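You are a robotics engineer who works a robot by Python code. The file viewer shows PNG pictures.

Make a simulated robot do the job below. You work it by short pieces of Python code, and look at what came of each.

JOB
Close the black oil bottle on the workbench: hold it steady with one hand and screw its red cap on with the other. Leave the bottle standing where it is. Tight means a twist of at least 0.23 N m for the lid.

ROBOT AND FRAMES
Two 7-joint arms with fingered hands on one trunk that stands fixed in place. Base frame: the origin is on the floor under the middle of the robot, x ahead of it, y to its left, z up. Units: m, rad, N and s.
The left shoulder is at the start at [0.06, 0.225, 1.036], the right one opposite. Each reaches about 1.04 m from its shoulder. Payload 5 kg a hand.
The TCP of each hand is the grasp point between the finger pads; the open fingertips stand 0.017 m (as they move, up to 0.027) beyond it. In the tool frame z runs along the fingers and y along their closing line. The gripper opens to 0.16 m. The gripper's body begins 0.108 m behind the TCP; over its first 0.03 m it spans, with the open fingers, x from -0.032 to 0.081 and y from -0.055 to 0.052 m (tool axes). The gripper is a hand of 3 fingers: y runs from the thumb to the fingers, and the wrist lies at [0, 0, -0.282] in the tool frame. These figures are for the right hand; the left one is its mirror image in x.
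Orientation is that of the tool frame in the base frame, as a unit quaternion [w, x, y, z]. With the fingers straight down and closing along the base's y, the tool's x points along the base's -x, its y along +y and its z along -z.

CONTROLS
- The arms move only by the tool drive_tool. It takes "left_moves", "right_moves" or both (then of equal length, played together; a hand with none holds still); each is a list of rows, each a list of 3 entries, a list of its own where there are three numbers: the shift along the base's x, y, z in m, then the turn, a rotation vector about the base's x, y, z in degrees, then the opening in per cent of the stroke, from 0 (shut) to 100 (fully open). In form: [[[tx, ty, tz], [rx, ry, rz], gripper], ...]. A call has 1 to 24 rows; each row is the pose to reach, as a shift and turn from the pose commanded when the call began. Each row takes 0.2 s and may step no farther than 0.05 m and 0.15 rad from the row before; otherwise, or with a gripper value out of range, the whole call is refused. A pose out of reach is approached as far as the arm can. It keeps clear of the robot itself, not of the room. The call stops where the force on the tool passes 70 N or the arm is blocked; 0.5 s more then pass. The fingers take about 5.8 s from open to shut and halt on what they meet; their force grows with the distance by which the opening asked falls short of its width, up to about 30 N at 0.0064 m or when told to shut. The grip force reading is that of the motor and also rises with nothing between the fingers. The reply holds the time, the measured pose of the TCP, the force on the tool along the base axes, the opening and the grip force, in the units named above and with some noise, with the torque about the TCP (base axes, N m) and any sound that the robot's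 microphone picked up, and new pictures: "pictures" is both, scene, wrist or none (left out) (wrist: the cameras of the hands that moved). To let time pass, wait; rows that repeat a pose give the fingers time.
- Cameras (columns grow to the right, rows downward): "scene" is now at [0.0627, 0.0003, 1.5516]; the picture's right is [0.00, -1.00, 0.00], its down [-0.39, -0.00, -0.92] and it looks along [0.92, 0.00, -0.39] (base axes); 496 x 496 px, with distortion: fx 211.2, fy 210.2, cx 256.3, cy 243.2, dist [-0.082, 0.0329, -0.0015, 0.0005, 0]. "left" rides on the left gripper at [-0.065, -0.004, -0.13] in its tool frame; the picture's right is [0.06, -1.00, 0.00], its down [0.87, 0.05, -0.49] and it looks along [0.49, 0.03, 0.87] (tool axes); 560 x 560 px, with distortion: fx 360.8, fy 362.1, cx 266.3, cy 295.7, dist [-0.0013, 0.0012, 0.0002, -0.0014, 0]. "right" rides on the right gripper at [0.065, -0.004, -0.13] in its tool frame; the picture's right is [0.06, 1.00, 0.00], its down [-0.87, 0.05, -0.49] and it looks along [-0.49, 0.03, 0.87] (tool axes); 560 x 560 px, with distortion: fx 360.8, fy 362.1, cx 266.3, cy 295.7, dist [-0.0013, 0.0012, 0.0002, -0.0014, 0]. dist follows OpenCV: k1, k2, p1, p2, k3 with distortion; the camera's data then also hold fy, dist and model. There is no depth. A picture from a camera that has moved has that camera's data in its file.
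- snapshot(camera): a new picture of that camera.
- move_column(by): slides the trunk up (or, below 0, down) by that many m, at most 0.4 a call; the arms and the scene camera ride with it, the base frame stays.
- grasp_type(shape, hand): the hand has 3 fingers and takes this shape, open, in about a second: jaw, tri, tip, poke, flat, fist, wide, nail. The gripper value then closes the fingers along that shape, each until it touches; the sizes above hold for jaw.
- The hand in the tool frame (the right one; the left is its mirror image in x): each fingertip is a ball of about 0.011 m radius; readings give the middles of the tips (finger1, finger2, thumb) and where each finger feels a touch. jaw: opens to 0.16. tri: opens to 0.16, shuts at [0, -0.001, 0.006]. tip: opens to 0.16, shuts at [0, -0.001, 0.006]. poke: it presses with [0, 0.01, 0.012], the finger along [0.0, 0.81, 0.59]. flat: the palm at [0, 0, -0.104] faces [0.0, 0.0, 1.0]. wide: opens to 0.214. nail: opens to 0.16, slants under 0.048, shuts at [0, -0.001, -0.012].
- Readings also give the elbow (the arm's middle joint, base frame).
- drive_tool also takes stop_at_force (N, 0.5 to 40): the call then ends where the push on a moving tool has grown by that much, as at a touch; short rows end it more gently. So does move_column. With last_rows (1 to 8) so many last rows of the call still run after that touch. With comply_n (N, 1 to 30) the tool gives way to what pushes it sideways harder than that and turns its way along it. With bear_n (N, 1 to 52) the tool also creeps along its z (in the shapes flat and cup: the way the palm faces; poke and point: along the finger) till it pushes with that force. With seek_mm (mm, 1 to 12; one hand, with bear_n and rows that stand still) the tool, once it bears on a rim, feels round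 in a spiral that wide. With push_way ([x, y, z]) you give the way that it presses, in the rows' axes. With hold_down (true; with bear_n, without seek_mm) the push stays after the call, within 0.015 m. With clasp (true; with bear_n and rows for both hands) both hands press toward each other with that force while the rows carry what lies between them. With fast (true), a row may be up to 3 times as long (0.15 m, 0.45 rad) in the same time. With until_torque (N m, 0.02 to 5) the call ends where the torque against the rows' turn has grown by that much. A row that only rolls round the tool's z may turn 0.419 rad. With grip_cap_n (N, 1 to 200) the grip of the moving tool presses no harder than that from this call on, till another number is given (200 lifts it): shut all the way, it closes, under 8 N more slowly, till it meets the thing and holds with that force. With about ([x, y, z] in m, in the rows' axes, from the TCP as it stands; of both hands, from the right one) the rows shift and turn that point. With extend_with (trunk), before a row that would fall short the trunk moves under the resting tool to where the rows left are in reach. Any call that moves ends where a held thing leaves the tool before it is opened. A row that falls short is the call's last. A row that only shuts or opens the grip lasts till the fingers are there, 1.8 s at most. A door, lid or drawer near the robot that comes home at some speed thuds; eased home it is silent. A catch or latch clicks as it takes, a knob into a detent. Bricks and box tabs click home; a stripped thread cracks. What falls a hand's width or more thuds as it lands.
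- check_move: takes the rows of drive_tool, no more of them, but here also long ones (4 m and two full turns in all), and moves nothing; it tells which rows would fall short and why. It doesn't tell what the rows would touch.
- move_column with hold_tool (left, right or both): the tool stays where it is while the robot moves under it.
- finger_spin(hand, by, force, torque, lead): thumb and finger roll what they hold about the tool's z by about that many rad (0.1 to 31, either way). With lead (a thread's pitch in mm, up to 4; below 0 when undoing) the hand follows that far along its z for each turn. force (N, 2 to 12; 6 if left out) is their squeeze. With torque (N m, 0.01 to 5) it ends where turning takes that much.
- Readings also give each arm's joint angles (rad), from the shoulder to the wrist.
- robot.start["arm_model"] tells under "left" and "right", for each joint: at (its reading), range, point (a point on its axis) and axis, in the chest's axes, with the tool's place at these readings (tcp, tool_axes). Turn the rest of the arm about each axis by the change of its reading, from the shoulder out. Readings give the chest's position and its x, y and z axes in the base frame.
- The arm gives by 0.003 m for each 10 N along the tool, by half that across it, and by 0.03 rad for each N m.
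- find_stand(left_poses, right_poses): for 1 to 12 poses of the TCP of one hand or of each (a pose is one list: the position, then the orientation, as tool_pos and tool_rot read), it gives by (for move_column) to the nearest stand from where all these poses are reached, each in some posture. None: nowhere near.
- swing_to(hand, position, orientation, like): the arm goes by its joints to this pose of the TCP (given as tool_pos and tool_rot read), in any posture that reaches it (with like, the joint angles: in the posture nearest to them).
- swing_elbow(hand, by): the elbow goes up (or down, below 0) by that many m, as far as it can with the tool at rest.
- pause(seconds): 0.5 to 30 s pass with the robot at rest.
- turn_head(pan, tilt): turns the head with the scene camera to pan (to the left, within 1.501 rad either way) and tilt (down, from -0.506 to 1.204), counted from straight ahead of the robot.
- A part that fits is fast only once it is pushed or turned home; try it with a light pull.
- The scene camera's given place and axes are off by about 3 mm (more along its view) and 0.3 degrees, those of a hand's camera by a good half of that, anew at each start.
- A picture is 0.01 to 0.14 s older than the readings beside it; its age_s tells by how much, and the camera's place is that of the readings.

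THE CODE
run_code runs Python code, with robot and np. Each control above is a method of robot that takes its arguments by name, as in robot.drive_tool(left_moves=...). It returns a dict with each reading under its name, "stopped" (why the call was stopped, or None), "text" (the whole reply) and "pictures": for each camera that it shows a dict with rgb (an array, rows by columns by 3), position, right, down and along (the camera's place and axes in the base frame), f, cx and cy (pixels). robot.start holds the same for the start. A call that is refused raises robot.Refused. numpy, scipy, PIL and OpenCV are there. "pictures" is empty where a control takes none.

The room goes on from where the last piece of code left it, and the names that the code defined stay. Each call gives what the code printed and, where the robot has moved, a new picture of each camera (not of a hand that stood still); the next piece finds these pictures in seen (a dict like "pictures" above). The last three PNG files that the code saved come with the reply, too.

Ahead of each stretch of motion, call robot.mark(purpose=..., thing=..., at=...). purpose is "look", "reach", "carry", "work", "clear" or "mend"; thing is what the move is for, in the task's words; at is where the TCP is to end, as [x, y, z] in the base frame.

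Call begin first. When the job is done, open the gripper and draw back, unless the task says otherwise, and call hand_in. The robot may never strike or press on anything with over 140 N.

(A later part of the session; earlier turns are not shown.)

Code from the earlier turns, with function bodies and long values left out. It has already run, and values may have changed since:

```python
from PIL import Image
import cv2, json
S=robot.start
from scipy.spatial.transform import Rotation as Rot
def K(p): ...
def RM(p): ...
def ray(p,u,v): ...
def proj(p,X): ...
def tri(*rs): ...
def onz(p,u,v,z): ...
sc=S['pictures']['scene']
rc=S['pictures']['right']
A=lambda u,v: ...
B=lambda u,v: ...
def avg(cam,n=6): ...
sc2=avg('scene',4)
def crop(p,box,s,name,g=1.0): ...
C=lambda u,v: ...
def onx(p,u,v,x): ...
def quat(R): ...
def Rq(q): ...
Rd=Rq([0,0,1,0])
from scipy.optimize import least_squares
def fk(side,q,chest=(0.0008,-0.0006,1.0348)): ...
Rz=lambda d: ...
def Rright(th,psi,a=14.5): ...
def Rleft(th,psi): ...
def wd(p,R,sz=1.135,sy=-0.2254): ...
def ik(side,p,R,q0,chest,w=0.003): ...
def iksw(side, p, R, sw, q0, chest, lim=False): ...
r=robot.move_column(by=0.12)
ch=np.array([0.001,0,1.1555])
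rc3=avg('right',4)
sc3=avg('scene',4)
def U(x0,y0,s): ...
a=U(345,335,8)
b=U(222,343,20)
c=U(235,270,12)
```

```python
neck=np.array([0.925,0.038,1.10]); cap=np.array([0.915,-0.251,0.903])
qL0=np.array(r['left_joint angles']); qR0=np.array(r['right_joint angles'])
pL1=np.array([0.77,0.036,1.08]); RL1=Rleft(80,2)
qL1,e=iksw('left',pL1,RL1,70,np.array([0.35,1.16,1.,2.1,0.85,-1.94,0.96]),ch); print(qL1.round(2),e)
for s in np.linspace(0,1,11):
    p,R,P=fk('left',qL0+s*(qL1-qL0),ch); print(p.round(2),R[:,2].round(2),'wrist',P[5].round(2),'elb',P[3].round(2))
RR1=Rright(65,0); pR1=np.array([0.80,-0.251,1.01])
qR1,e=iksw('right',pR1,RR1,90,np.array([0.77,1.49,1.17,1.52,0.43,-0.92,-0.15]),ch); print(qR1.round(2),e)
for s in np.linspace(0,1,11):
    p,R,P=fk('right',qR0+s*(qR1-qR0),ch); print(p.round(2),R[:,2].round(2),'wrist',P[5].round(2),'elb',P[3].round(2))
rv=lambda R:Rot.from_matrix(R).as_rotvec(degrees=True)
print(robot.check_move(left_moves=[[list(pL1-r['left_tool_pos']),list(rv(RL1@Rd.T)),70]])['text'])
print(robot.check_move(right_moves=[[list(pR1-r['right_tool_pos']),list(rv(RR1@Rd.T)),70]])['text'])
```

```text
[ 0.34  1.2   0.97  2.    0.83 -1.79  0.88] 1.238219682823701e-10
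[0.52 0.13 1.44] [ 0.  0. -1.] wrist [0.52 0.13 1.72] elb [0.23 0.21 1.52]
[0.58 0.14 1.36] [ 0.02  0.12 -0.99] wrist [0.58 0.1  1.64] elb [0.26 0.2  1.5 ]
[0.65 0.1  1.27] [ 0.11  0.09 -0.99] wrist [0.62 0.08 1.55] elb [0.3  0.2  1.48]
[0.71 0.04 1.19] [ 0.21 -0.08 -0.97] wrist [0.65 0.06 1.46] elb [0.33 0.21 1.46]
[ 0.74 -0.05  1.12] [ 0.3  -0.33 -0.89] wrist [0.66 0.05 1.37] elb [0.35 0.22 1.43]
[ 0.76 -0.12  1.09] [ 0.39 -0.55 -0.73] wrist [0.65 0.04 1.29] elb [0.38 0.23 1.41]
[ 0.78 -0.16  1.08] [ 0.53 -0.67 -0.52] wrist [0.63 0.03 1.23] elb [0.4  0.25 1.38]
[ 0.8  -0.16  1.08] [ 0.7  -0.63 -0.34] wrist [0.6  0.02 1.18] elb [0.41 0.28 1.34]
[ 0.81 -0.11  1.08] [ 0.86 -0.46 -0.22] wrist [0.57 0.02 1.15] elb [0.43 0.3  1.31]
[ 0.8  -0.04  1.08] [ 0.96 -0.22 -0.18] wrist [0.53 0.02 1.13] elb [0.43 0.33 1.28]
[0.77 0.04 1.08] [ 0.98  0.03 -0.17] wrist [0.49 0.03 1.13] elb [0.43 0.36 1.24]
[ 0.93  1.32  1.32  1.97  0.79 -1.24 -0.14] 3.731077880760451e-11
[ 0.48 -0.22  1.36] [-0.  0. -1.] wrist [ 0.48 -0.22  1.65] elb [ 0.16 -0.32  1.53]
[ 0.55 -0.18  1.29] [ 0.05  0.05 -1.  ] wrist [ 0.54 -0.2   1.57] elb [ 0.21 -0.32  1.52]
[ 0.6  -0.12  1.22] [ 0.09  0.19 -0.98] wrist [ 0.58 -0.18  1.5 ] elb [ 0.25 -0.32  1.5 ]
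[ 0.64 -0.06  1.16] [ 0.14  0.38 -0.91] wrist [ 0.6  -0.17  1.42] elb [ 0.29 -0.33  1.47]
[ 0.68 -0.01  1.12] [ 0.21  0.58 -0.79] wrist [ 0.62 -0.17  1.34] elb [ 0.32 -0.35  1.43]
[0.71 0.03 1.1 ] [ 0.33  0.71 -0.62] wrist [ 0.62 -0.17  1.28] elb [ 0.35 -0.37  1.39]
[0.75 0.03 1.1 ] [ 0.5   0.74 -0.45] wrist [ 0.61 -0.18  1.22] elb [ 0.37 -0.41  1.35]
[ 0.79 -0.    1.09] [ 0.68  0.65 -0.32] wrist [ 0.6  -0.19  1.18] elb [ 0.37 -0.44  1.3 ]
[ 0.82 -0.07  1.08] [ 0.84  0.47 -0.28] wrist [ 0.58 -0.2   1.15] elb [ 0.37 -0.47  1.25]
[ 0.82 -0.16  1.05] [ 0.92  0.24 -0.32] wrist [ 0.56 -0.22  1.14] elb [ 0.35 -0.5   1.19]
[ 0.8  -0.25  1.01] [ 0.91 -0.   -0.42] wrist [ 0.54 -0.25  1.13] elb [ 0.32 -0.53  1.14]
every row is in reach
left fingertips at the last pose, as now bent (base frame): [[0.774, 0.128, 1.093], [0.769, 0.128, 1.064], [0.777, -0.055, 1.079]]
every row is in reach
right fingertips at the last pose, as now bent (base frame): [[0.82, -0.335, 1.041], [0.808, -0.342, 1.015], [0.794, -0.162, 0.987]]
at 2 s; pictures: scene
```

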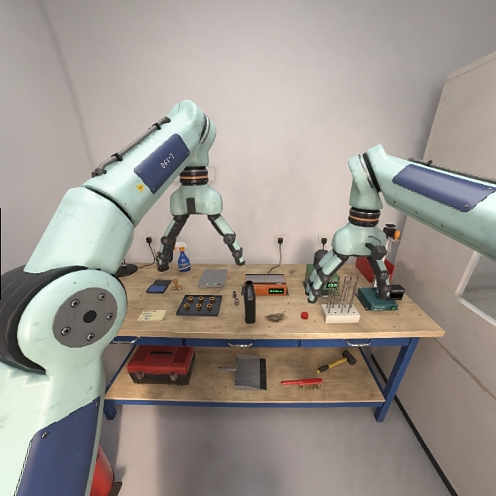

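```python
def dev(side,q0,q1):
    ps=np.array([fk(side,q0+s*(q1-q0),ch)[0] for s in np.linspace(0,1,21)])
    d=ps[-1]-ps[0]; d/=np.linalg.norm(d)
    return np.linalg.norm(np.cross(ps-ps[0],d),axis=1).max().round(3),ps.min(0).round(2),ps.max(0).round(2)
for pR in [[0.80,-0.251,1.01],[0.78,-0.251,1.05]]:
  for sw in [10,30,45,60,75]:
    q,e=iksw('right',np.array(pR),RR1,sw,np.array([0.4,1.0,0.5,1.9,0.6,-1.1,0.8]),ch); print('R',sw,q.round(2),dev('right',qR0,q))
for sw in [0,15,30,45,60]:
    q,e=iksw('left',pL1,RL1,sw,np.array([0.,0.9,0.4,2.,0.85,-1.7,1.3]),ch); print('L',sw,q.round(2),dev('left',qL0,q))
p0=np.array(r['right_tool_pos'])
def row(p,R,g,p0,R0): return [[float(x) for x in np.array(p)-p0],[float(x) for x in rv(R@R0.T)],float(g)]
seq=[(pR1,RR1),(cap,Rright(68,0)),(cap+[0,0,0.1],Rright(68,0)),(neck+[0,-0.1,0.05],Rright(68,35)),(neck,Rright(68,55))]+[(neck,Rright(68,s)) for s in [40,25,10,-5,-20,10,30,55]]
print(robot.check_move(right_moves=[row(p,R,50,p0,Rd) for p,R in seq])['text'])
```

```text
R 10 [-0.14  0.72 -0.27  1.97  0.23 -0.79  1.32] (np.float64(0.086), array([ 0.48, -0.25,  1.01]), array([ 0.8 , -0.16,  1.36]))
R 30 [ 0.28  0.72  0.26  1.97  0.44 -0.84  0.86] (np.float64(0.129), array([ 0.48, -0.25,  1.01]), array([ 0.81, -0.12,  1.36]))
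R 45 [ 0.54  0.81  0.62  1.97  0.57 -0.91  0.56] (np.float64(0.163), array([ 0.48, -0.25,  1.01]), array([ 0.81, -0.09,  1.36]))
R 60 [ 0.73  0.95  0.91  1.97  0.67 -1.01  0.29] (np.float64(0.198), array([ 0.48, -0.25,  1.01]), array([ 0.82, -0.05,  1.36]))
R 75 [ 0.86  1.13  1.13  1.97  0.74 -1.12  0.07] (np.float64(0.236), array([ 0.48, -0.25,  1.01]), array([ 0.82, -0.01,  1.36]))
R 10 [-0.2   0.62 -0.31  2.04  0.24 -0.74  1.29] (np.float64(0.084), array([ 0.48, -0.25,  1.05]), array([ 0.78, -0.16,  1.36]))
R 30 [ 0.29  0.62  0.3   2.04  0.5  -0.8   0.81] (np.float64(0.132), array([ 0.48, -0.25,  1.05]), array([ 0.79, -0.12,  1.36]))
R 45 [ 0.58  0.72  0.7   2.04  0.65 -0.9   0.51] (np.float64(0.169), array([ 0.48, -0.25,  1.05]), array([ 0.79, -0.08,  1.36]))
R 60 [ 0.78  0.87  0.99  2.04  0.77 -1.02  0.26] (np.float64(0.207), array([ 0.48, -0.25,  1.05]), array([ 0.8 , -0.04,  1.36]))
R 75 [ 0.89  1.06  1.21  2.04  0.84 -1.16  0.05] (np.float64(0.247), array([ 0.48, -0.25,  1.05]), array([0.8 , 0.  , 1.36]))
L 0 [-0.71  0.91 -0.41  2.    0.87 -1.2   1.68] (np.float64(0.127), array([ 0.52, -0.09,  1.08]), array([0.79, 0.14, 1.44]))
L 15 [-0.45  0.86 -0.08  2.    0.91 -1.34  1.5 ] (np.float64(0.144), array([ 0.52, -0.1 ,  1.08]), array([0.8 , 0.14, 1.44]))
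L 30 [-0.18  0.87  0.26  2.    0.92 -1.48  1.34] (np.float64(0.156), array([ 0.52, -0.11,  1.08]), array([0.81, 0.14, 1.44]))
L 45 [ 0.06  0.96  0.56  2.    0.9  -1.62  1.17] (np.float64(0.167), array([ 0.52, -0.12,  1.08]), array([0.81, 0.14, 1.44]))
L 60 [ 0.24  1.09  0.82  2.    0.87 -1.73  1.  ] (np.float64(0.18), array([ 0.52, -0.14,  1.08]), array([0.81, 0.14, 1.44]))
right hand would fall short: row 10, 11 (row 10: the arm is stretched; short by 0.003 m and 4.485 rad; another posture of the arm reaches the last pose; with extend_with the robot looks for a place from which the rows are in reach)
right fingertips at the last pose, as now bent (base frame): [[1.004, 0.006, 1.132], [1.004, -0.007, 1.106], [0.849, 0.086, 1.077]]
at 2 s; pictures: scene
```

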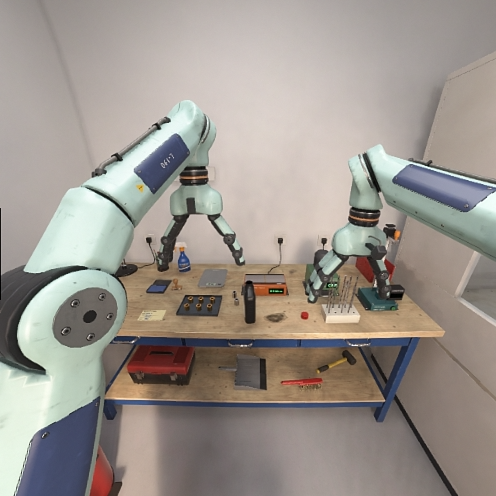

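```python
RR1=Rright(60,0); pR1=np.array([0.815,-0.252,0.995])
q,e=iksw('right',pR1,RR1,50,np.array([0.54,0.81,0.62,1.97,0.57,-0.91,0.56]),ch); print(q.round(2),dev('right',qR0,q))
robot.mark(purpose='reach',thing='red cap',at=[0.91,-0.252,0.915])
r=robot.swing_to(hand='right',position=pR1.tolist(),orientation=[float(x) for x in quat(RR1)],like=q.tolist())
print(r['text'])
```

```text
[ 0.58  0.87  0.71  1.87  0.74 -0.84  0.3 ] (np.float64(0.188), array([ 0.48, -0.25,  0.99]), array([ 0.83, -0.06,  1.36]))
clock: 8.9
left_tool_pos: [0.5165, 0.13, 1.4397]
left_tool_rot: [0.0, 0.001, 1.0, 0.0]
left_wrist_force: [0.2, 0.1, -0.7]
left_wrist_torque: [0.01, 0.06, -0.02]
left_grip_width: 0.1601
left_finger_force: 0.0
left_shape: jaw
left_fingertips: [[-0.0151, 0.0905, 0.0063], [0.0147, 0.0911, 0.0058], [-0.0006, -0.0918, 0.0048]]
left_joint angles: [-0.75, 0.49, -0.431, 0.75, -1.433, 2.852, 0.578]
left_elbow: [0.2342, 0.2074, 1.5223]
right_tool_pos: [0.8155, -0.2529, 0.9936]
right_tool_rot: [0.063, 0.858, 0.11, 0.497]
right_wrist_force: [0.7, -0.2, -0.1]
right_wrist_torque: [0.01, 0.01, -0.05]
right_grip_width: 0.16
right_finger_force: 0.1
right_shape: jaw
right_fingertips: [[0.0157, 0.0903, 0.0068], [-0.0159, 0.0908, 0.0058], [-0.0004, -0.0915, 0.005]]
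right_joint angles: [0.581, 0.869, 0.707, 1.873, 0.724, -0.833, 0.314]
right_elbow: [0.3479, -0.4556, 1.3236]
trunk travel left (down, up): [-0.544, 0.046]
chest position: [-0.0009, -0.0001, 1.1563]
chest axes: [[1.0, 0.0, -0.0001], [0.0, 1.0, 0.0002], [0.0001, -0.0002, 1.0]]
head pan, tilt: [0.003, 0.4]
at 9 s; pictures: scene, right
```

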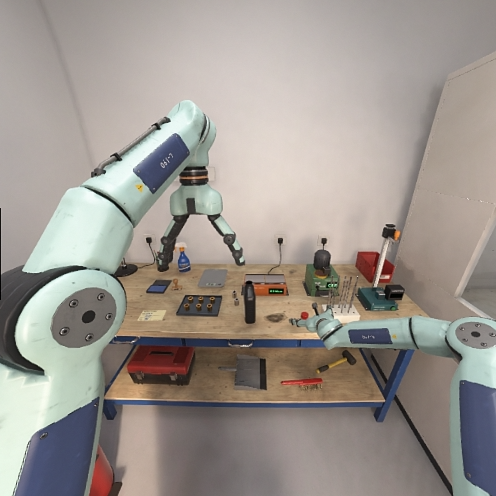

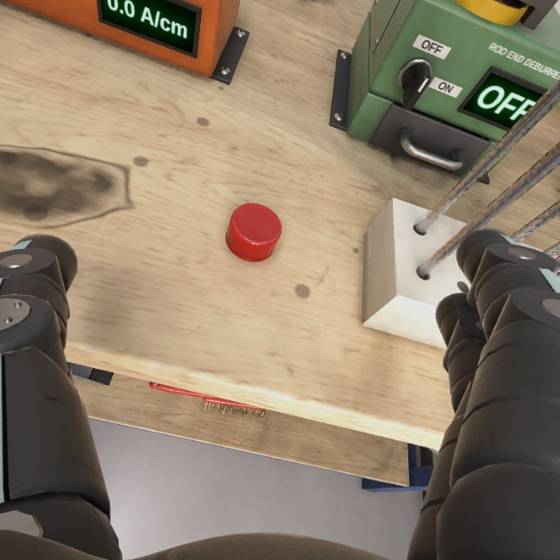

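```python
rc4=avg('right',4)
def redmask(p,s=4):
    a=cv2.resize(p['rgb'],None,fx=s,fy=s,interpolation=cv2.INTER_CUBIC).astype(float)+1
    return a
def capcontour(p,X,th=0.6,s=4):
    a=redmask(p,s); m=((a[...,1]/a[...,0]<th)&(a[...,0]>40)).astype(np.uint8)
    uv=(proj(p,X)[0]+.5)*s-.5
    cs,_=cv2.findContours(m,cv2.RETR_EXTERNAL,cv2.CHAIN_APPROX_NONE)
    c=max(cs,key=lambda c:cv2.pointPolygonTest(c,tuple(map(float,uv)),True))[:,0]
    return (c[::max(1,len(c)//60)]+.5)/s-.5
ang=np.linspace(0,2*np.pi,72,endpoint=False)
def circ(c,rad,R=np.eye(3)): return np.array(c)+(np.c_[np.cos(ang),np.sin(ang),0*ang]*rad)@R.T
from scipy.spatial import ConvexHull
def sil(p,pts3,uv):
    h=ConvexHull(proj(p,pts3)); return (uv@h.equations[:,:2].T+h.equations[:,2]).max(1)
views=[(p,capcontour(p,cap)) for p in (rc,rc3,rc4)]
def f(x): 
    P=np.r_[circ(x[:3],x[3]),circ(x[:3]+[0,0,x[4]],x[3]-0.0007)]
    return np.concatenate([sil(p,P,uv) for p,uv in views])
s_=least_squares(f,[0.915,-0.251,0.89,0.019,0.021],x_scale=0.001,diff_step=1e-5); print(s_.x.round(4),s_.fun.std())
for a_,b_ in [((302.5,290.5),B(130,193)),((141,161.5),B(440,326)),((203.5,121.5),B(362,425))]:
    print(tri(ray(rc4,*a_),ray(rc,*b_)))
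crop(rc4,(215,193,295,273),10,'a.png')
pl0=np.array(r['left_tool_pos'])
print(robot.check_move(left_moves=[row(pL1,RL1,70,pl0,Rd),row([0.84,0.036,1.0],Rleft(82,2),60,pl0,Rd),row([0.92,0.036,0.98],Rleft(82,2),50,pl0,Rd)])['text'])
```

```text
[ 0.914  -0.2502  0.8952  0.0192  0.0217] 0.8609721890473294
(array([ 0.8861, -0.2981,  0.8913]), [0.0006, 0.0006])
(array([ 0.9579, -0.1509,  0.8957]), [0.0008, 0.0008])
(array([ 1.0202, -0.1845,  0.9039]), [0.001, 0.001])
every row is in reach
left fingertips at the last pose, as now bent (base frame): [[0.924, 0.128, 0.993], [0.92, 0.128, 0.963], [0.927, -0.055, 0.978]]
at 9 s; pictures: scene, a.png
```

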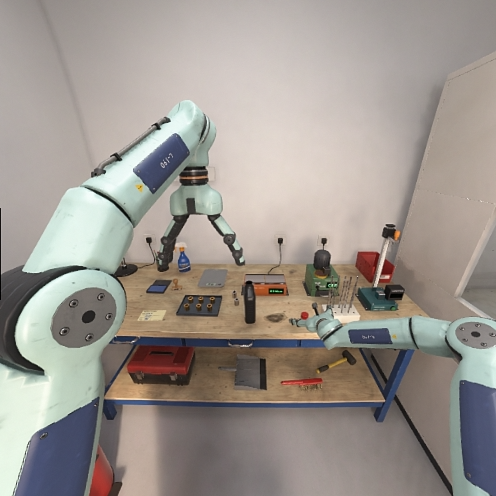

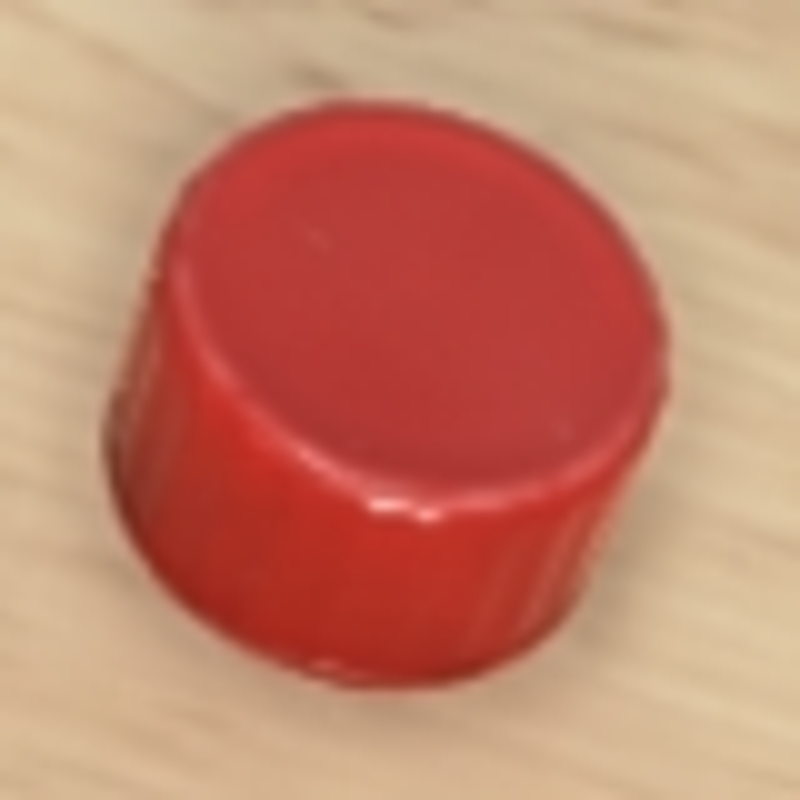

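```python
from scipy.spatial.transform import Slerp
cmd={'left':[np.array([0.5162,0.1303,1.439]),Rd.copy(),100.],'right':[pR1.copy(),RR1.copy(),100.]}
def ease(n): 
    t=np.arange(1,n+1)/n; return 0.4*t+0.6*(3*t**2-2*t**3)
def line(side,p,R,g,n,via=None,start=None):
    p0,R0,g0=start or cmd[side]; p=np.array(p,float); sl=Slerp([0,1],Rot.from_matrix([R0,R])); out=[]
    for i,s in enumerate(ease(n)):
        s=min(s,1.)
        pp=p0+s*(p-p0) if via is None else (1-s)**2*p0+2*s*(1-s)*np.array(via)+s*s*p
        out.append([pp,sl(s).as_matrix(),g0+(g-g0)*(i+1)/n])
    return out
def rows(side,path): return [row(p,R,g,cmd[side][0],cmd[side][1]) for p,R,g in path]
def show(r,sides=('left','right')):
    for l in r['text'].split('\n'):
        if l.startswith(('chest','head','trunk')): continue
        if l.startswith(('left_','right_')) and not l.startswith(tuple(sides)): continue
        print(l)
def go(left=None,right=None,quiet=False,**kw):
    global r
    a={}
    if left: a['left_moves']=rows('left',left)
    if right: a['right_moves']=rows('right',right)
    r=robot.drive_tool(**a,**kw)
    for s,pa in (('left',left),('right',right)):
        if pa:
            cmd[s]=list(pa[-1])
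            if r['stopped'] or 'bear_n' in kw or 'comply_n' in kw: cmd[s][0]=np.array(r[s+'_tool_pos']); cmd[s][1]=Rq(r[s+'_tool_rot'])
    if not quiet: print('stopped:',r['stopped']); show(r,[s for s,pa in (('left',left),('right',right)) if pa])
    return r
pL1=np.array([0.79,0.034,1.08]); RL1=Rleft(80,2)
pR2=np.array([0.885,-0.2515,0.945])
robot.mark(purpose='reach',thing='black oil bottle and its red cap',at=[0.915,0.036,0.98])
go(left=line('left',pL1,RL1,70,20),right=line('right',pR2,RR1,36,20));
```

```text
stopped: None
clock: 14.8
left_tool_pos: [0.7911, 0.0351, 1.0787]
left_tool_rot: [0.643, -0.012, 0.766, 0.009]
left_wrist_force: [1.0, 0.9, -0.2]
left_wrist_torque: [0.0, 0.0, -0.01]
left_grip_width: 0.1109
left_finger_force: 0.1
left_shape: jaw
left_fingertips: [[-0.0151, 0.0659, 0.0066], [0.0145, 0.0655, 0.0061], [-0.0004, -0.0677, 0.0036]]
left_joint angles: [-1.23, 1.531, -1.29, 1.925, 0.377, -0.702, 2.702]
left_elbow: [0.2286, -0.1172, 1.2865]
right_tool_pos: [0.8859, -0.2514, 0.9458]
right_tool_rot: [0.062, 0.858, 0.111, 0.497]
right_wrist_force: [0.3, 0.3, 0.1]
right_wrist_torque: [-0.02, 0.02, 0.01]
right_grip_width: 0.0544
right_finger_force: 0.0
right_shape: jaw
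right_fingertips: [[0.0151, 0.039, 0.0061], [-0.015, 0.0384, 0.0056], [0.0, -0.0387, 0.0047]]
right_joint angles: [0.506, 1.052, 0.649, 1.588, 0.686, -0.723, 0.208]
right_elbow: [0.3902, -0.43, 1.2645]
left joints allow a turn about the tool's z of: [6.283, -3.142]
right joints allow a turn about the tool's z of: [4.014, -2.793]
at 15 s; pictures: scene, right, left
```

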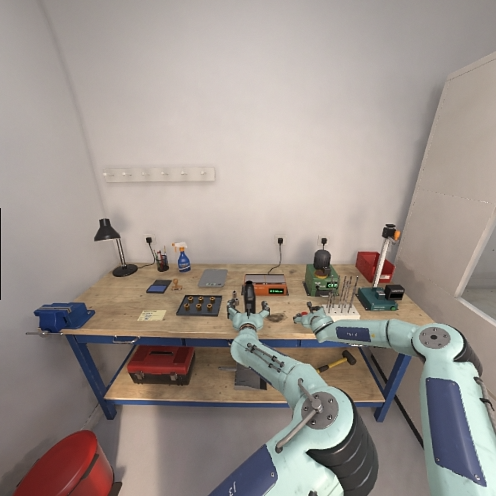

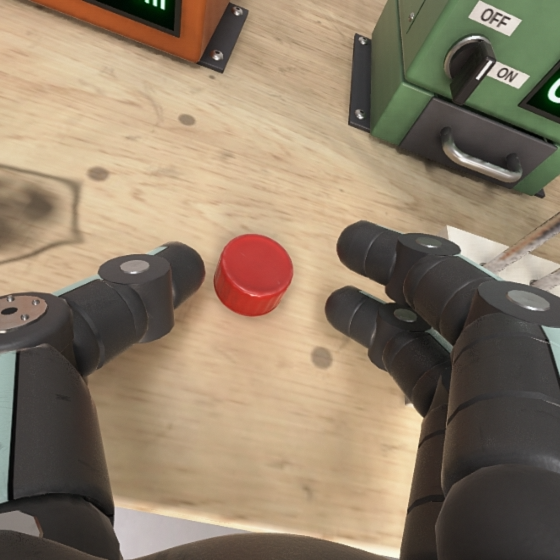

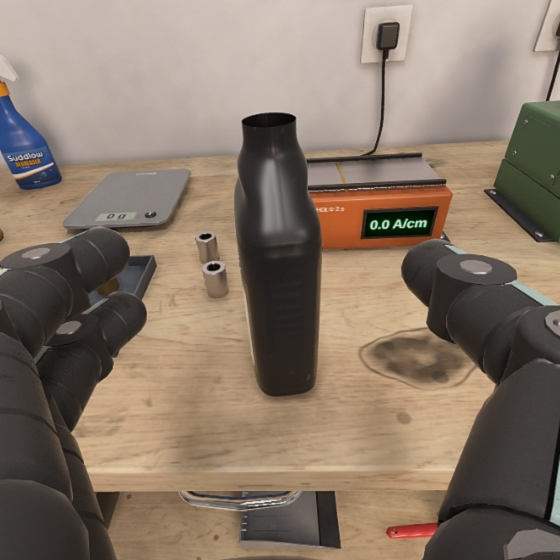

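```python
lc5=avg('left',4); rc5=avg('right',4)
crop(lc5,(215,95,345,265),7,'a.png',0.55)
crop(lc5,(215,240,345,410),7,'b.png',0.55)
views.append((rc5,capcontour(rc5,[0.914,-0.25,0.905])))
for vs in (views,views[2:]):
    def f(x): 
        P=np.r_[circ(x[:3],x[3]),circ(x[:3]+[0,0,x[4]],x[3]-0.0007)]
        return np.concatenate([sil(p,P,uv) for p,uv in vs])
    s_=least_squares(f,[0.915,-0.251,0.89,0.019,0.021],x_scale=0.001,diff_step=1e-5); print(s_.x.round(4),s_.fun.std())
qL=np.array(r['left_joint angles'])
for tgt in ([0.80,0.034,1.0],):
  for sw in [20,45,70]:
    q,e=iksw('left',np.array(tgt),RL1,sw,np.array([0.,1.1,0.5,1.8,0.85,-1.7,1.3]),ch); print('L',sw,q.round(2),dev('left',qL,q))
    for s in np.linspace(0,1,7):
        p,R,P=fk('left',qL+s*(q-qL),ch); print('  ',p.round(3),R[:,2].round(2),'wrist',P[5].round(2),'elb',P[3].round(2))
```

```text
[ 0.9083 -0.2508  0.9022  0.0187  0.021 ] 1.110524353728529
[ 0.9045 -0.2502  0.9084  0.0181  0.02  ] 1.150081704010196
L 20 [-0.31  1.05  0.01  1.86  0.85 -1.44  1.52] (np.float64(0.038), array([0.77, 0.02, 0.9 ]), array([0.8 , 0.04, 1.08]))
   [0.793 0.035 1.08 ] [ 0.98  0.03 -0.17] wrist [0.52 0.03 1.13] elb [ 0.23 -0.12  1.29]
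   [0.79  0.045 0.988] [ 0.96 -0.   -0.28] wrist [0.52 0.05 1.07] elb [ 0.28 -0.08  1.3 ]
   [0.78  0.04  0.929] [ 0.94 -0.04 -0.33] wrist [0.51 0.05 1.02] elb [ 0.32 -0.04  1.31]
   [0.773 0.029 0.904] [ 0.94 -0.07 -0.34] wrist [0.51 0.05 1.  ] elb [0.36 0.01 1.32]
   [0.774 0.018 0.91 ] [ 0.95 -0.07 -0.31] wrist [0.51 0.04 1.  ] elb [0.39 0.06 1.33]
   [0.784 0.018 0.944] [ 0.97 -0.04 -0.25] wrist [0.51 0.03 1.01] elb [0.4  0.12 1.34]
   [0.8   0.034 1.   ] [ 0.98  0.03 -0.17] wrist [0.52 0.02 1.05] elb [0.41 0.18 1.35]
L 45 [ 0.05  1.13  0.47  1.86  0.78 -1.61  1.23] (np.float64(0.097), array([ 0.73, -0.02,  0.81]), array([0.8 , 0.05, 1.08]))
   [0.793 0.035 1.08 ] [ 0.98  0.03 -0.17] wrist [0.52 0.03 1.13] elb [ 0.23 -0.12  1.29]
   [0.778 0.05  0.934] [ 0.94 -0.01 -0.35] wrist [0.51 0.05 1.03] elb [ 0.3  -0.07  1.29]
   [0.748 0.035 0.843] [ 0.89 -0.08 -0.44] wrist [0.5  0.06 0.97] elb [ 0.36 -0.02  1.29]
   [0.729 0.005 0.812] [ 0.88 -0.14 -0.45] wrist [0.48 0.04 0.94] elb [0.4  0.05 1.28]
   [ 0.735 -0.018  0.835] [ 0.91 -0.15 -0.39] wrist [0.48 0.02 0.95] elb [0.43 0.12 1.28]
   [ 0.763 -0.012  0.903] [ 0.95 -0.09 -0.29] wrist [0.49 0.01 0.98] elb [0.44 0.2  1.28]
   [0.8   0.034 1.   ] [ 0.98  0.03 -0.17] wrist [0.52 0.02 1.05] elb [0.44 0.27 1.29]
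L 70 [ 0.33  1.33  0.85  1.86  0.66 -1.71  0.91] (np.float64(0.191), array([ 0.66, -0.08,  0.72]), array([0.8 , 0.05, 1.08]))
   [0.793 0.035 1.08 ] [ 0.98  0.03 -0.17] wrist [0.52 0.03 1.13] elb [ 0.23 -0.12  1.29]
   [0.76  0.051 0.878] [ 0.9  -0.03 -0.43] wrist [0.51 0.06 1.  ] elb [ 0.31 -0.07  1.27]
   [0.698 0.02  0.754] [ 0.82 -0.13 -0.56] wrist [0.47 0.06 0.91] elb [ 0.38 -0.    1.25]
   [ 0.659 -0.037  0.72 ] [ 0.79 -0.24 -0.56] wrist [0.44 0.03 0.88] elb [0.43 0.07 1.23]
   [ 0.672 -0.081  0.766] [ 0.84 -0.27 -0.47] wrist [ 0.44 -0.    0.9 ] elb [0.45 0.16 1.21]
   [ 0.731 -0.065  0.869] [ 0.93 -0.18 -0.32] wrist [ 0.47 -0.01  0.96] elb [0.46 0.25 1.2 ]
   [0.8   0.034 1.   ] [ 0.98  0.03 -0.17] wrist [0.52 0.02 1.05] elb [0.45 0.34 1.19]
at 15 s; pictures: a.png, b.png
```

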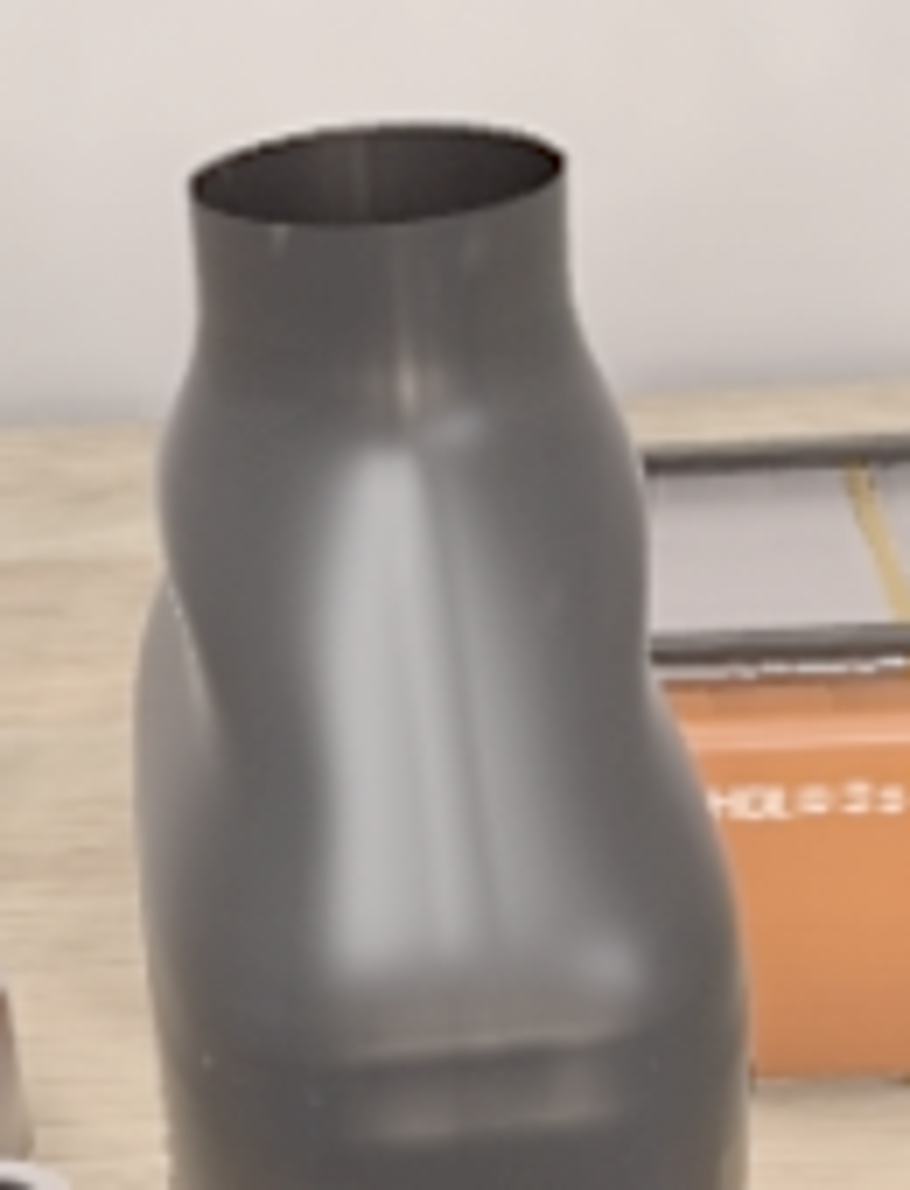

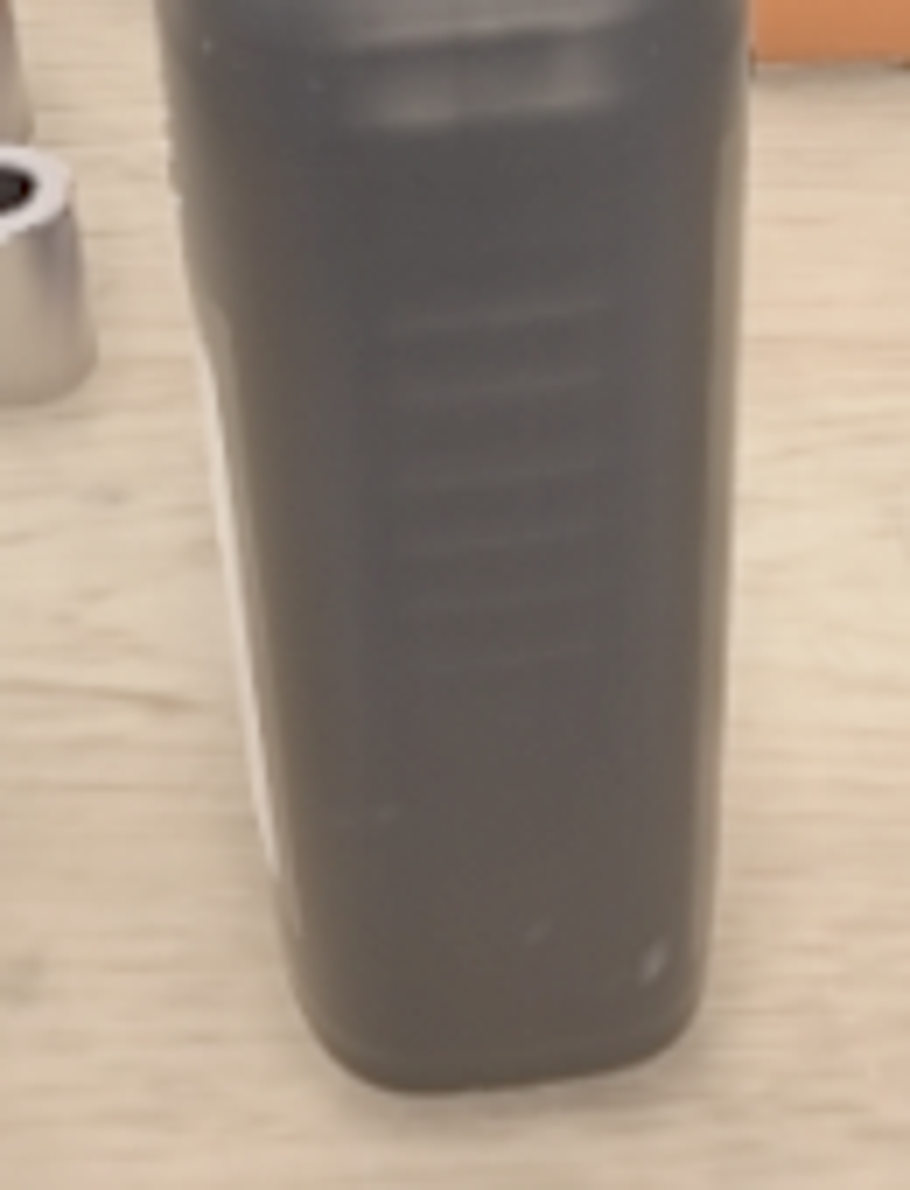

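```python
robot.mark(purpose='reach',thing='black oil bottle',at=[0.915,0.036,0.98])
r=robot.swing_elbow(hand='left',by=0.15); show(r,['left'])
qL=np.array(r['left_joint angles'])
for tgt in ([0.825,0.034,1.01],):
  for sw in [20,35,50,65]:
    q,e=iksw('left',np.array(tgt),RL1,sw,np.array([0.,1.1,0.5,1.8,0.85,-1.7,1.3]),ch); print('L',sw,q.round(2),dev('left',qL,q))
```

```text
clock: 17.2
left_tool_pos: [0.7909, 0.0343, 1.0795]
left_tool_rot: [0.643, -0.014, 0.766, 0.011]
left_wrist_force: [0.3, -0.4, -0.7]
left_wrist_torque: [0.04, -0.01, -0.03]
left_grip_width: 0.1109
left_finger_force: 0.1
left_shape: jaw
left_fingertips: [[-0.0151, 0.0659, 0.0066], [0.0145, 0.0655, 0.0061], [-0.0004, -0.0677, 0.0036]]
left_joint angles: [-0.813, 0.983, -0.571, 1.927, 0.824, -1.065, 1.754]
left_elbow: [0.3157, 0.0662, 1.4223]
L 20 [-0.3   1.05  0.01  1.79  0.82 -1.35  1.46] (np.float64(0.014), array([0.79, 0.02, 1.01]), array([0.82, 0.04, 1.08]))
L 35 [-0.08  1.08  0.3   1.79  0.79 -1.46  1.28] (np.float64(0.035), array([0.79, 0.01, 1.  ]), array([0.82, 0.04, 1.08]))
L 50 [ 0.11  1.16  0.56  1.79  0.74 -1.54  1.11] (np.float64(0.066), array([ 0.79, -0.01,  0.97]), array([0.82, 0.04, 1.08]))
L 65 [ 0.27  1.28  0.79  1.79  0.66 -1.61  0.92] (np.float64(0.108), array([ 0.77, -0.04,  0.93]), array([0.82, 0.04, 1.08]))
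at 17 s; pictures: scene
```

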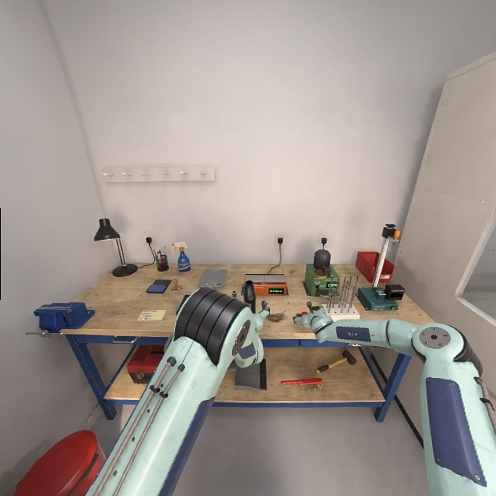

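```python
pL2=np.array([0.825,0.033,1.01])
q,e=iksw('left',pL2,RL1,42,np.array([0.,1.1,0.5,1.8,0.85,-1.7,1.3]),ch)
r=robot.swing_to(hand='left',position=pL2.tolist(),orientation=[float(x) for x in quat(RL1)],like=q.tolist())
cmd['left'][0]=pL2.copy(); show(r,['left'])
if r['left_elbow'][1]>0.2:
    r=robot.swing_elbow(hand='left',by=-0.18); show(r,['left'])
```

```text
clock: 20.6
left_tool_pos: [0.8245, 0.0332, 1.0099]
left_tool_rot: [0.641, -0.013, 0.767, 0.01]
left_wrist_force: [0.1, 0.3, 0.2]
left_wrist_torque: [0.03, 0.01, 0.02]
left_grip_width: 0.1109
left_finger_force: 0.1
left_shape: jaw
left_fingertips: [[-0.0151, 0.0659, 0.0066], [0.0145, 0.0655, 0.0061], [-0.0004, -0.0677, 0.0036]]
left_joint angles: [0.0, 1.108, 0.408, 1.784, 0.766, -1.489, 1.208]
left_elbow: [0.4352, 0.2594, 1.2984]
clock: 22.6
left_tool_pos: [0.8244, 0.0328, 1.0098]
left_tool_rot: [0.643, -0.013, 0.766, 0.012]
left_wrist_force: [0.0, 0.2, 0.4]
left_wrist_torque: [-0.03, -0.02, 0.02]
left_grip_width: 0.1109
left_finger_force: 0.1
left_shape: jaw
left_fingertips: [[-0.0151, 0.0659, 0.0066], [0.0145, 0.0655, 0.0061], [-0.0004, -0.0677, 0.0036]]
left_joint angles: [0.419, 1.475, 1.052, 1.784, 0.548, -1.649, 0.651]
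left_elbow: [0.4415, 0.3559, 1.1285]
at 23 s; pictures: scene, left
```

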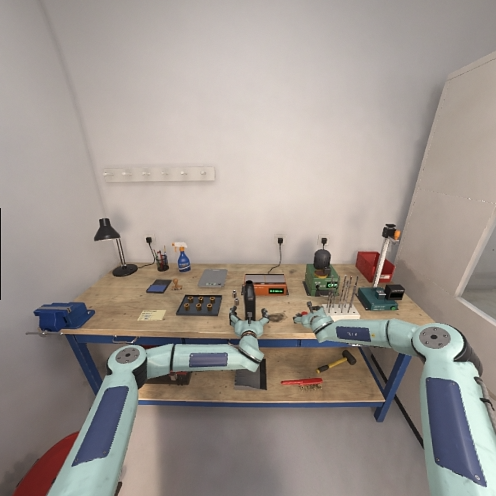

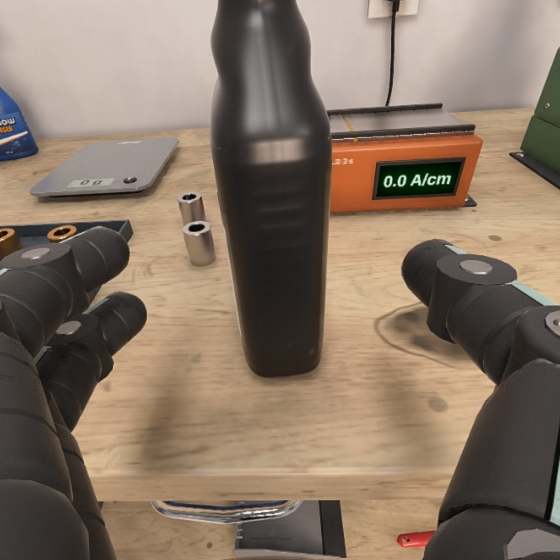

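```python
lc6=avg('left',4)
def spot(p,u,v,rad):
    g=cv2.GaussianBlur(p['rgb'].astype(np.float32).mean(2),(0,0),0.7)
    for it in range(5):
        Y,X=np.mgrid[:g.shape[0],:g.shape[1]]; d=np.hypot(X-u,Y-v)
        bg=np.median(g[(d>rad)&(d<rad*1.3+1)]); w=(bg-g)*(d<rad); w=np.clip(w-0.35*w.max(),0,0.35*w.max())
        u,v=(w*X).sum()/w.sum(),(w*Y).sum()/w.sum()
    return (round(u,2),round(v,2))
V={'rc':rc,'rc3':rc3,'rc4':rc4,'rc5':rc5,'lc5':lc5,'lc6':lc6}
def pr3(uv): return proj(rc3,onz(rc,*uv,0.893))[0]
obs={'A':{'rc':spot(rc,*B(130,193),6),'rc3':spot(rc3,*pr3(B(130,193)),6),'rc4':spot(rc4,302.5,290.5,12),'rc5':spot(rc5,321,357,16)},
'B':{'rc':spot(rc,*B(440,326),4),'rc3':spot(rc3,*pr3(B(440,326)),3.5),'rc4':spot(rc4,141,161.5,10),'rc5':spot(rc5,97,173,14)},
'C':{'rc':spot(rc,*B(362,425),5),'rc3':spot(rc3,*pr3(B(362,425)),5),'rc4':spot(rc4,203.5,121.5,10),'rc5':spot(rc5,187,119,13)},
'D':{'rc':spot(rc,*B(663,151),6),'rc3':spot(rc3,*pr3(B(663,151)),5),'lc5':spot(lc5,404,418,11),'lc6':spot(lc6,438,404,14)}}
for k,o in obs.items():
    print(k,{a:tuple(map(float,b)) for a,b in o.items()},tri(*[ray(V[n],*uv) for n,uv in o.items()]))
    print('   ',[onz(V[n],*uv,0.893)[:2] for n,uv in o.items()])
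for n,p in V.items(): print(n,p['position'].round(4),p['along'].round(4))
crop(rc5,(150,200,400,360),5,'a.png',0.7)
crop(lc6,(60,210,480,360),3,'b.png',0.7)
```

```text
A {'rc': (212.02, 388.03), 'rc3': (219.68, 346.46), 'rc4': (301.82, 290.73), 'rc5': (321.6, 357.2)} (array([ 0.8805, -0.2973,  0.8966]), [0.0004, 0.0024, 0.002, 0.0015])
    [array([ 0.8843, -0.2976]), array([ 0.8802, -0.2976]), array([ 0.885 , -0.2976]), array([ 0.8827, -0.3003])]
B {'rc': (289.57, 421.26), 'rc3': (286.72, 377.54), 'rc4': (140.39, 161.11), 'rc5': (97.83, 173.53)} (array([ 0.9552, -0.1519,  0.8973]), [0.0004, 0.0024, 0.0019, 0.0013])
    [array([ 0.9603, -0.1509]), array([ 0.9559, -0.1517]), array([ 0.962 , -0.1489]), array([ 0.96  , -0.1509])]
C {'rc': (270.05, 445.67), 'rc3': (269.78, 400.74), 'rc4': (202.46, 121.45), 'rc5': (186.42, 119.58)} (array([ 1.0145, -0.1856,  0.9072]), [0.001, 0.0014, 0.0014, 0.0022])
    [array([ 1.032 , -0.1834]), array([ 1.0271, -0.1841]), array([ 1.0361, -0.1814]), array([ 1.0343, -0.1837])]
D {'rc': (345.44, 377.88), 'rc3': (334.39, 337.2), 'lc5': (401.97, 416.92), 'lc6': (432.79, 403.44)} (array([ 0.8407, -0.0649,  0.8971]), [0.0012, 0.0008, 0.0017, 0.0019])
    [array([ 0.8459, -0.0628]), array([ 0.8428, -0.0642]), array([ 0.8438, -0.0681]), array([ 0.8424, -0.0646])]
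rc [ 0.4174 -0.2286  1.3752] [ 0.4909  0.0296 -0.8707]
rc3 [ 0.418  -0.2296  1.4921] [ 0.4896  0.0304 -0.8714]
rc4 [ 0.7338 -0.232   1.1145] [ 0.5232 -0.1488 -0.8391]
rc5 [ 0.8032 -0.233   1.0651] [ 0.5236 -0.1512 -0.8384]
lc5 [0.6744 0.0252 1.1674] [ 0.7703  0.0546 -0.6354]
lc6 [0.7077 0.0249 1.0964] [ 0.7702  0.0585 -0.6351]
at 23 s; pictures: a.png, b.png
```

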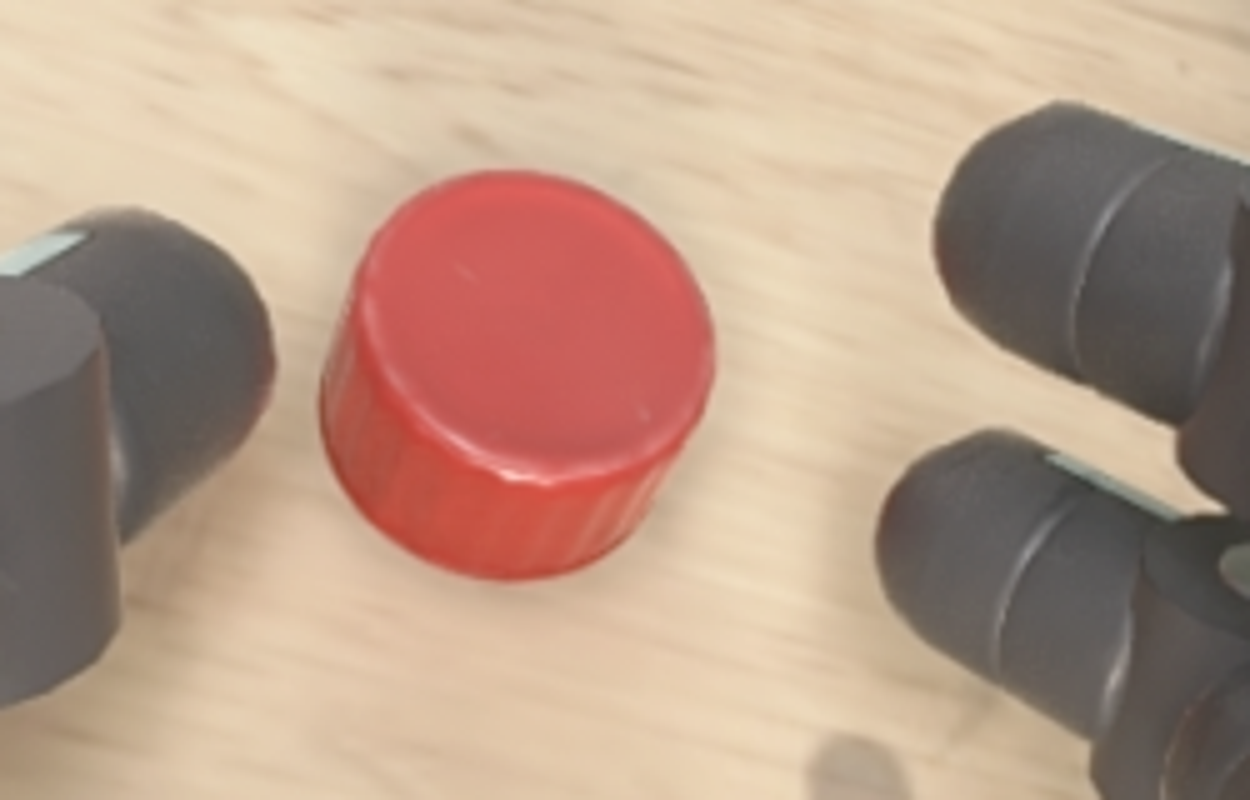

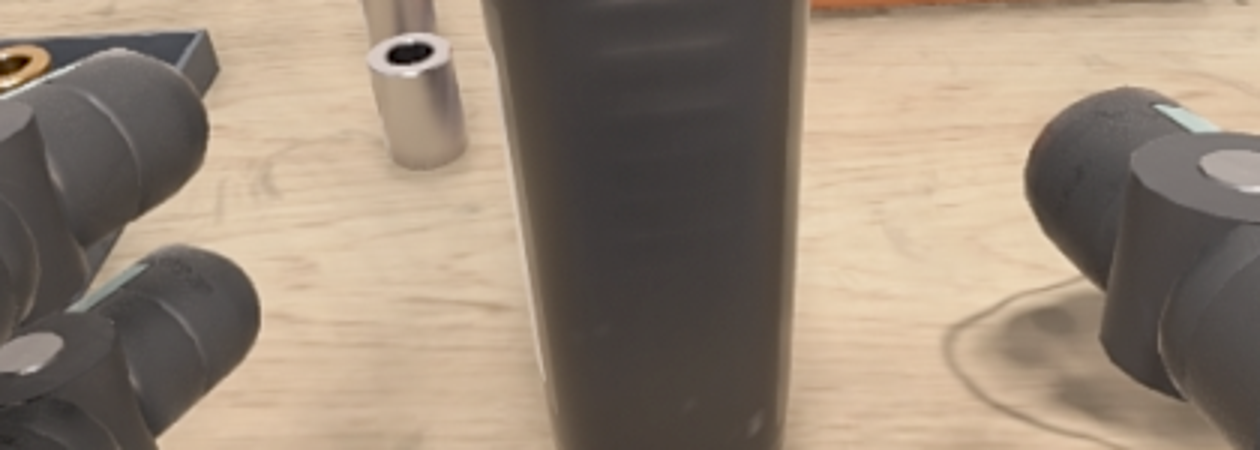

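```python
V['sc']=sc2; V['sc3']=sc3
obs['C']['sc']=C(781,485); obs['D']['sc']=C(540,750); obs['A']['sc']=C(1118,690); obs['B']['sc']=C(728,583)
obs['C']['sc3']=c(645,395); obs['D']['sc3']=c(412,686); obs['A']['sc3']=c(960,617); obs['B']['sc3']=c(596,497)
a5=U(150,200,5); a6=U(60,210,3); a7=U(215,95,7); b7=U(215,240,7)
MT={'r':(np.array([0.065,-0.004,-0.13]),Rd.T@RM(rc)),'l':(np.array([-0.065,-0.004,-0.13]),Rq(S['left_tool_rot']).T@RM(S['pictures']['left']))}
def adj(p,m,d=np.zeros(6)):
    q=dict(p); R=RM(p); q['position']=p['position']+R@m[:3]+d[:3]
    R=R@Rot.from_rotvec(m[3:]+d[3:]).as_matrix(); q['right'],q['down'],q['along']=R.T; return q
def toolcam(k):
    q=dict(rc); q['position']=MT[k][0]; q['right'],q['down'],q['along']=MT[k][1].T; return q
tipsR=np.array([[0.0151,0.039,0.0061],[-0.015,0.0384,0.0056],[0,-0.0387,0.0047]]); tipsL=np.array(r['left_fingertips'])
print((proj(toolcam('r'),tipsR)-[150,200]+.5)*5,(proj(toolcam('l'),tipsL)-[60,210]+.5)*3)
def ball(c,rad):
    g=np.random.default_rng(0).normal(size=(1500,3)); return c+rad*g/np.linalg.norm(g,axis=1)[:,None]
def overlay(p,box,s,name,curves=(),hulls=(),g=0.7,cam=None):
    cam=cam or p
    a=(255*(p['rgb']/255.)**g).astype(np.uint8)
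    im=np.array(Image.fromarray(a).crop(box).resize(((box[2]-box[0])*s,(box[3]-box[1])*s),Image.BICUBIC))
    for P in curves:
        uv=(proj(cam,P)-box[:2]+.5)*s; cv2.polylines(im,[uv.round().astype(np.int32)],True,(0,255,0),1)
    for P in hulls:
        uv=(proj(cam,P)-box[:2]+.5)*s; cv2.polylines(im,[cv2.convexHull(uv.round().astype(np.int32))],True,(0,255,255),1)
    Image.fromarray(im).save(name)
overlay(rc5,(150,200,400,360),5,'a.png',hulls=[ball(t,0.011) for t in tipsR],cam=toolcam('r'))
overlay(lc6,(60,210,480,360),3,'b.png',hulls=[ball(t,0.011) for t in tipsL],cam=toolcam('l'))
names=list(V); capuv={n:uv for n,(p,uv) in zip(['rc','rc3','rc4','rc5'],views)}
rim={'lc5':np.array([a7(*q) for q in [(188,186),(567,162),(400,124),(345,226),(260,141),(500,130),(240,217),(490,207)]]),
     'rc3':np.array([a(*q) for q in [(423,968),(586,945),(515,905),(492,1010)]])}
def unpack(x):
    M={'r':x[0:6],'l':x[6:12],'s':x[12:18]}
    return M,{n:adj(V[n],M[n[0]],x[18+6*i:24+6*i]) for i,n in enumerate(names)},x[18+6*len(names):]
def F(x):
    M,W,y=unpack(x); zb=y[0]; out=[]
    for i,(k,o) in enumerate(obs.items()):
        for n,uv in o.items(): out+=list((proj(W[n],[y[1+2*i],y[2+2*i],zb])[0]-uv)/(1.5 if n[0]=='l' else 0.4)*(n!='lc6'))
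    cc=np.array([y[9],y[10],zb]); P=np.r_[circ(cc,y[11]),circ(cc+[0,0,y[12]],y[11]-0.0007)]
    for n,uv in capuv.items(): out+=list(sil(W[n],P,uv)/1.5)
    for n,uv in rim.items(): out+=list(sil(W[n],circ(y[13:16],y[16]),uv)/0.4)
    out+=list((proj(W['sc3'],y[13:16])[0]-c(170,150))/0.5)
    sg=np.r_[[0.0018]*2,0.003,[0.003]*3]
    out+=list(M['r']/sg)+list(M['l']/sg)+list(M['s']/sg/1.7)
    out+=list(x[18:18+6*len(names)]/np.tile([0.0008]*3+[0.001]*3,len(names)))
    return np.array(out)
x0=np.r_[np.zeros(18+6*len(names)),0.893,0.883,-0.298,0.96,-0.151,1.032,-0.183,0.844,-0.064,0.915,-0.251,0.019,0.021,0.925,0.038,1.10,0.017]
s_=least_squares(lambda d:F(x0+d*0.001),np.zeros(len(x0)),diff_step=None,method='lm')
x=x0+s_.x*0.001; sd=np.sqrt(np.diag(np.linalg.inv(s_.jac.T@s_.jac)))
M,W,y=unpack(x); print(M,y.round(4),sd[-17:].round(1),2*s_.cost,len(s_.fun),sep='\n')
```

```text
[[1082.86304922  214.63051531]
 [1010.10943936  539.44556056]
 [ 114.39744361  338.77539544]] [[ 122.55994511  110.58483157]
 [ 181.64764372  300.5345726 ]
 [1118.65522312  163.20119322]]
{'r': array([ 0.00002315,  0.00031184, -0.00170166, -0.00174476, -0.00011238,  0.00037043]), 'l': array([-0.00025921, -0.0006171 ,  0.00169956,  0.00001683, -0.00014472, -0.00006956]), 's': array([ 0.00157979,  0.00008759,  0.00218684,  0.00096018,  0.00352157, -0.00200986])}
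[ 0.8999  0.8789 -0.297   0.9537 -0.1524  1.0253 -0.1842  0.8412 -0.0649  0.9098 -0.2508  0.0191  0.021   0.9182  0.0331  1.1087  0.0168]
[2.1 1.5 0.7 1.8 0.9 2.  0.9 1.7 0.9 1.7 0.7 0.2 0.6 2.8 1.2 2.1 0.2]
22.65732403716686
402
at 23 s; pictures: a.png, b.png
```

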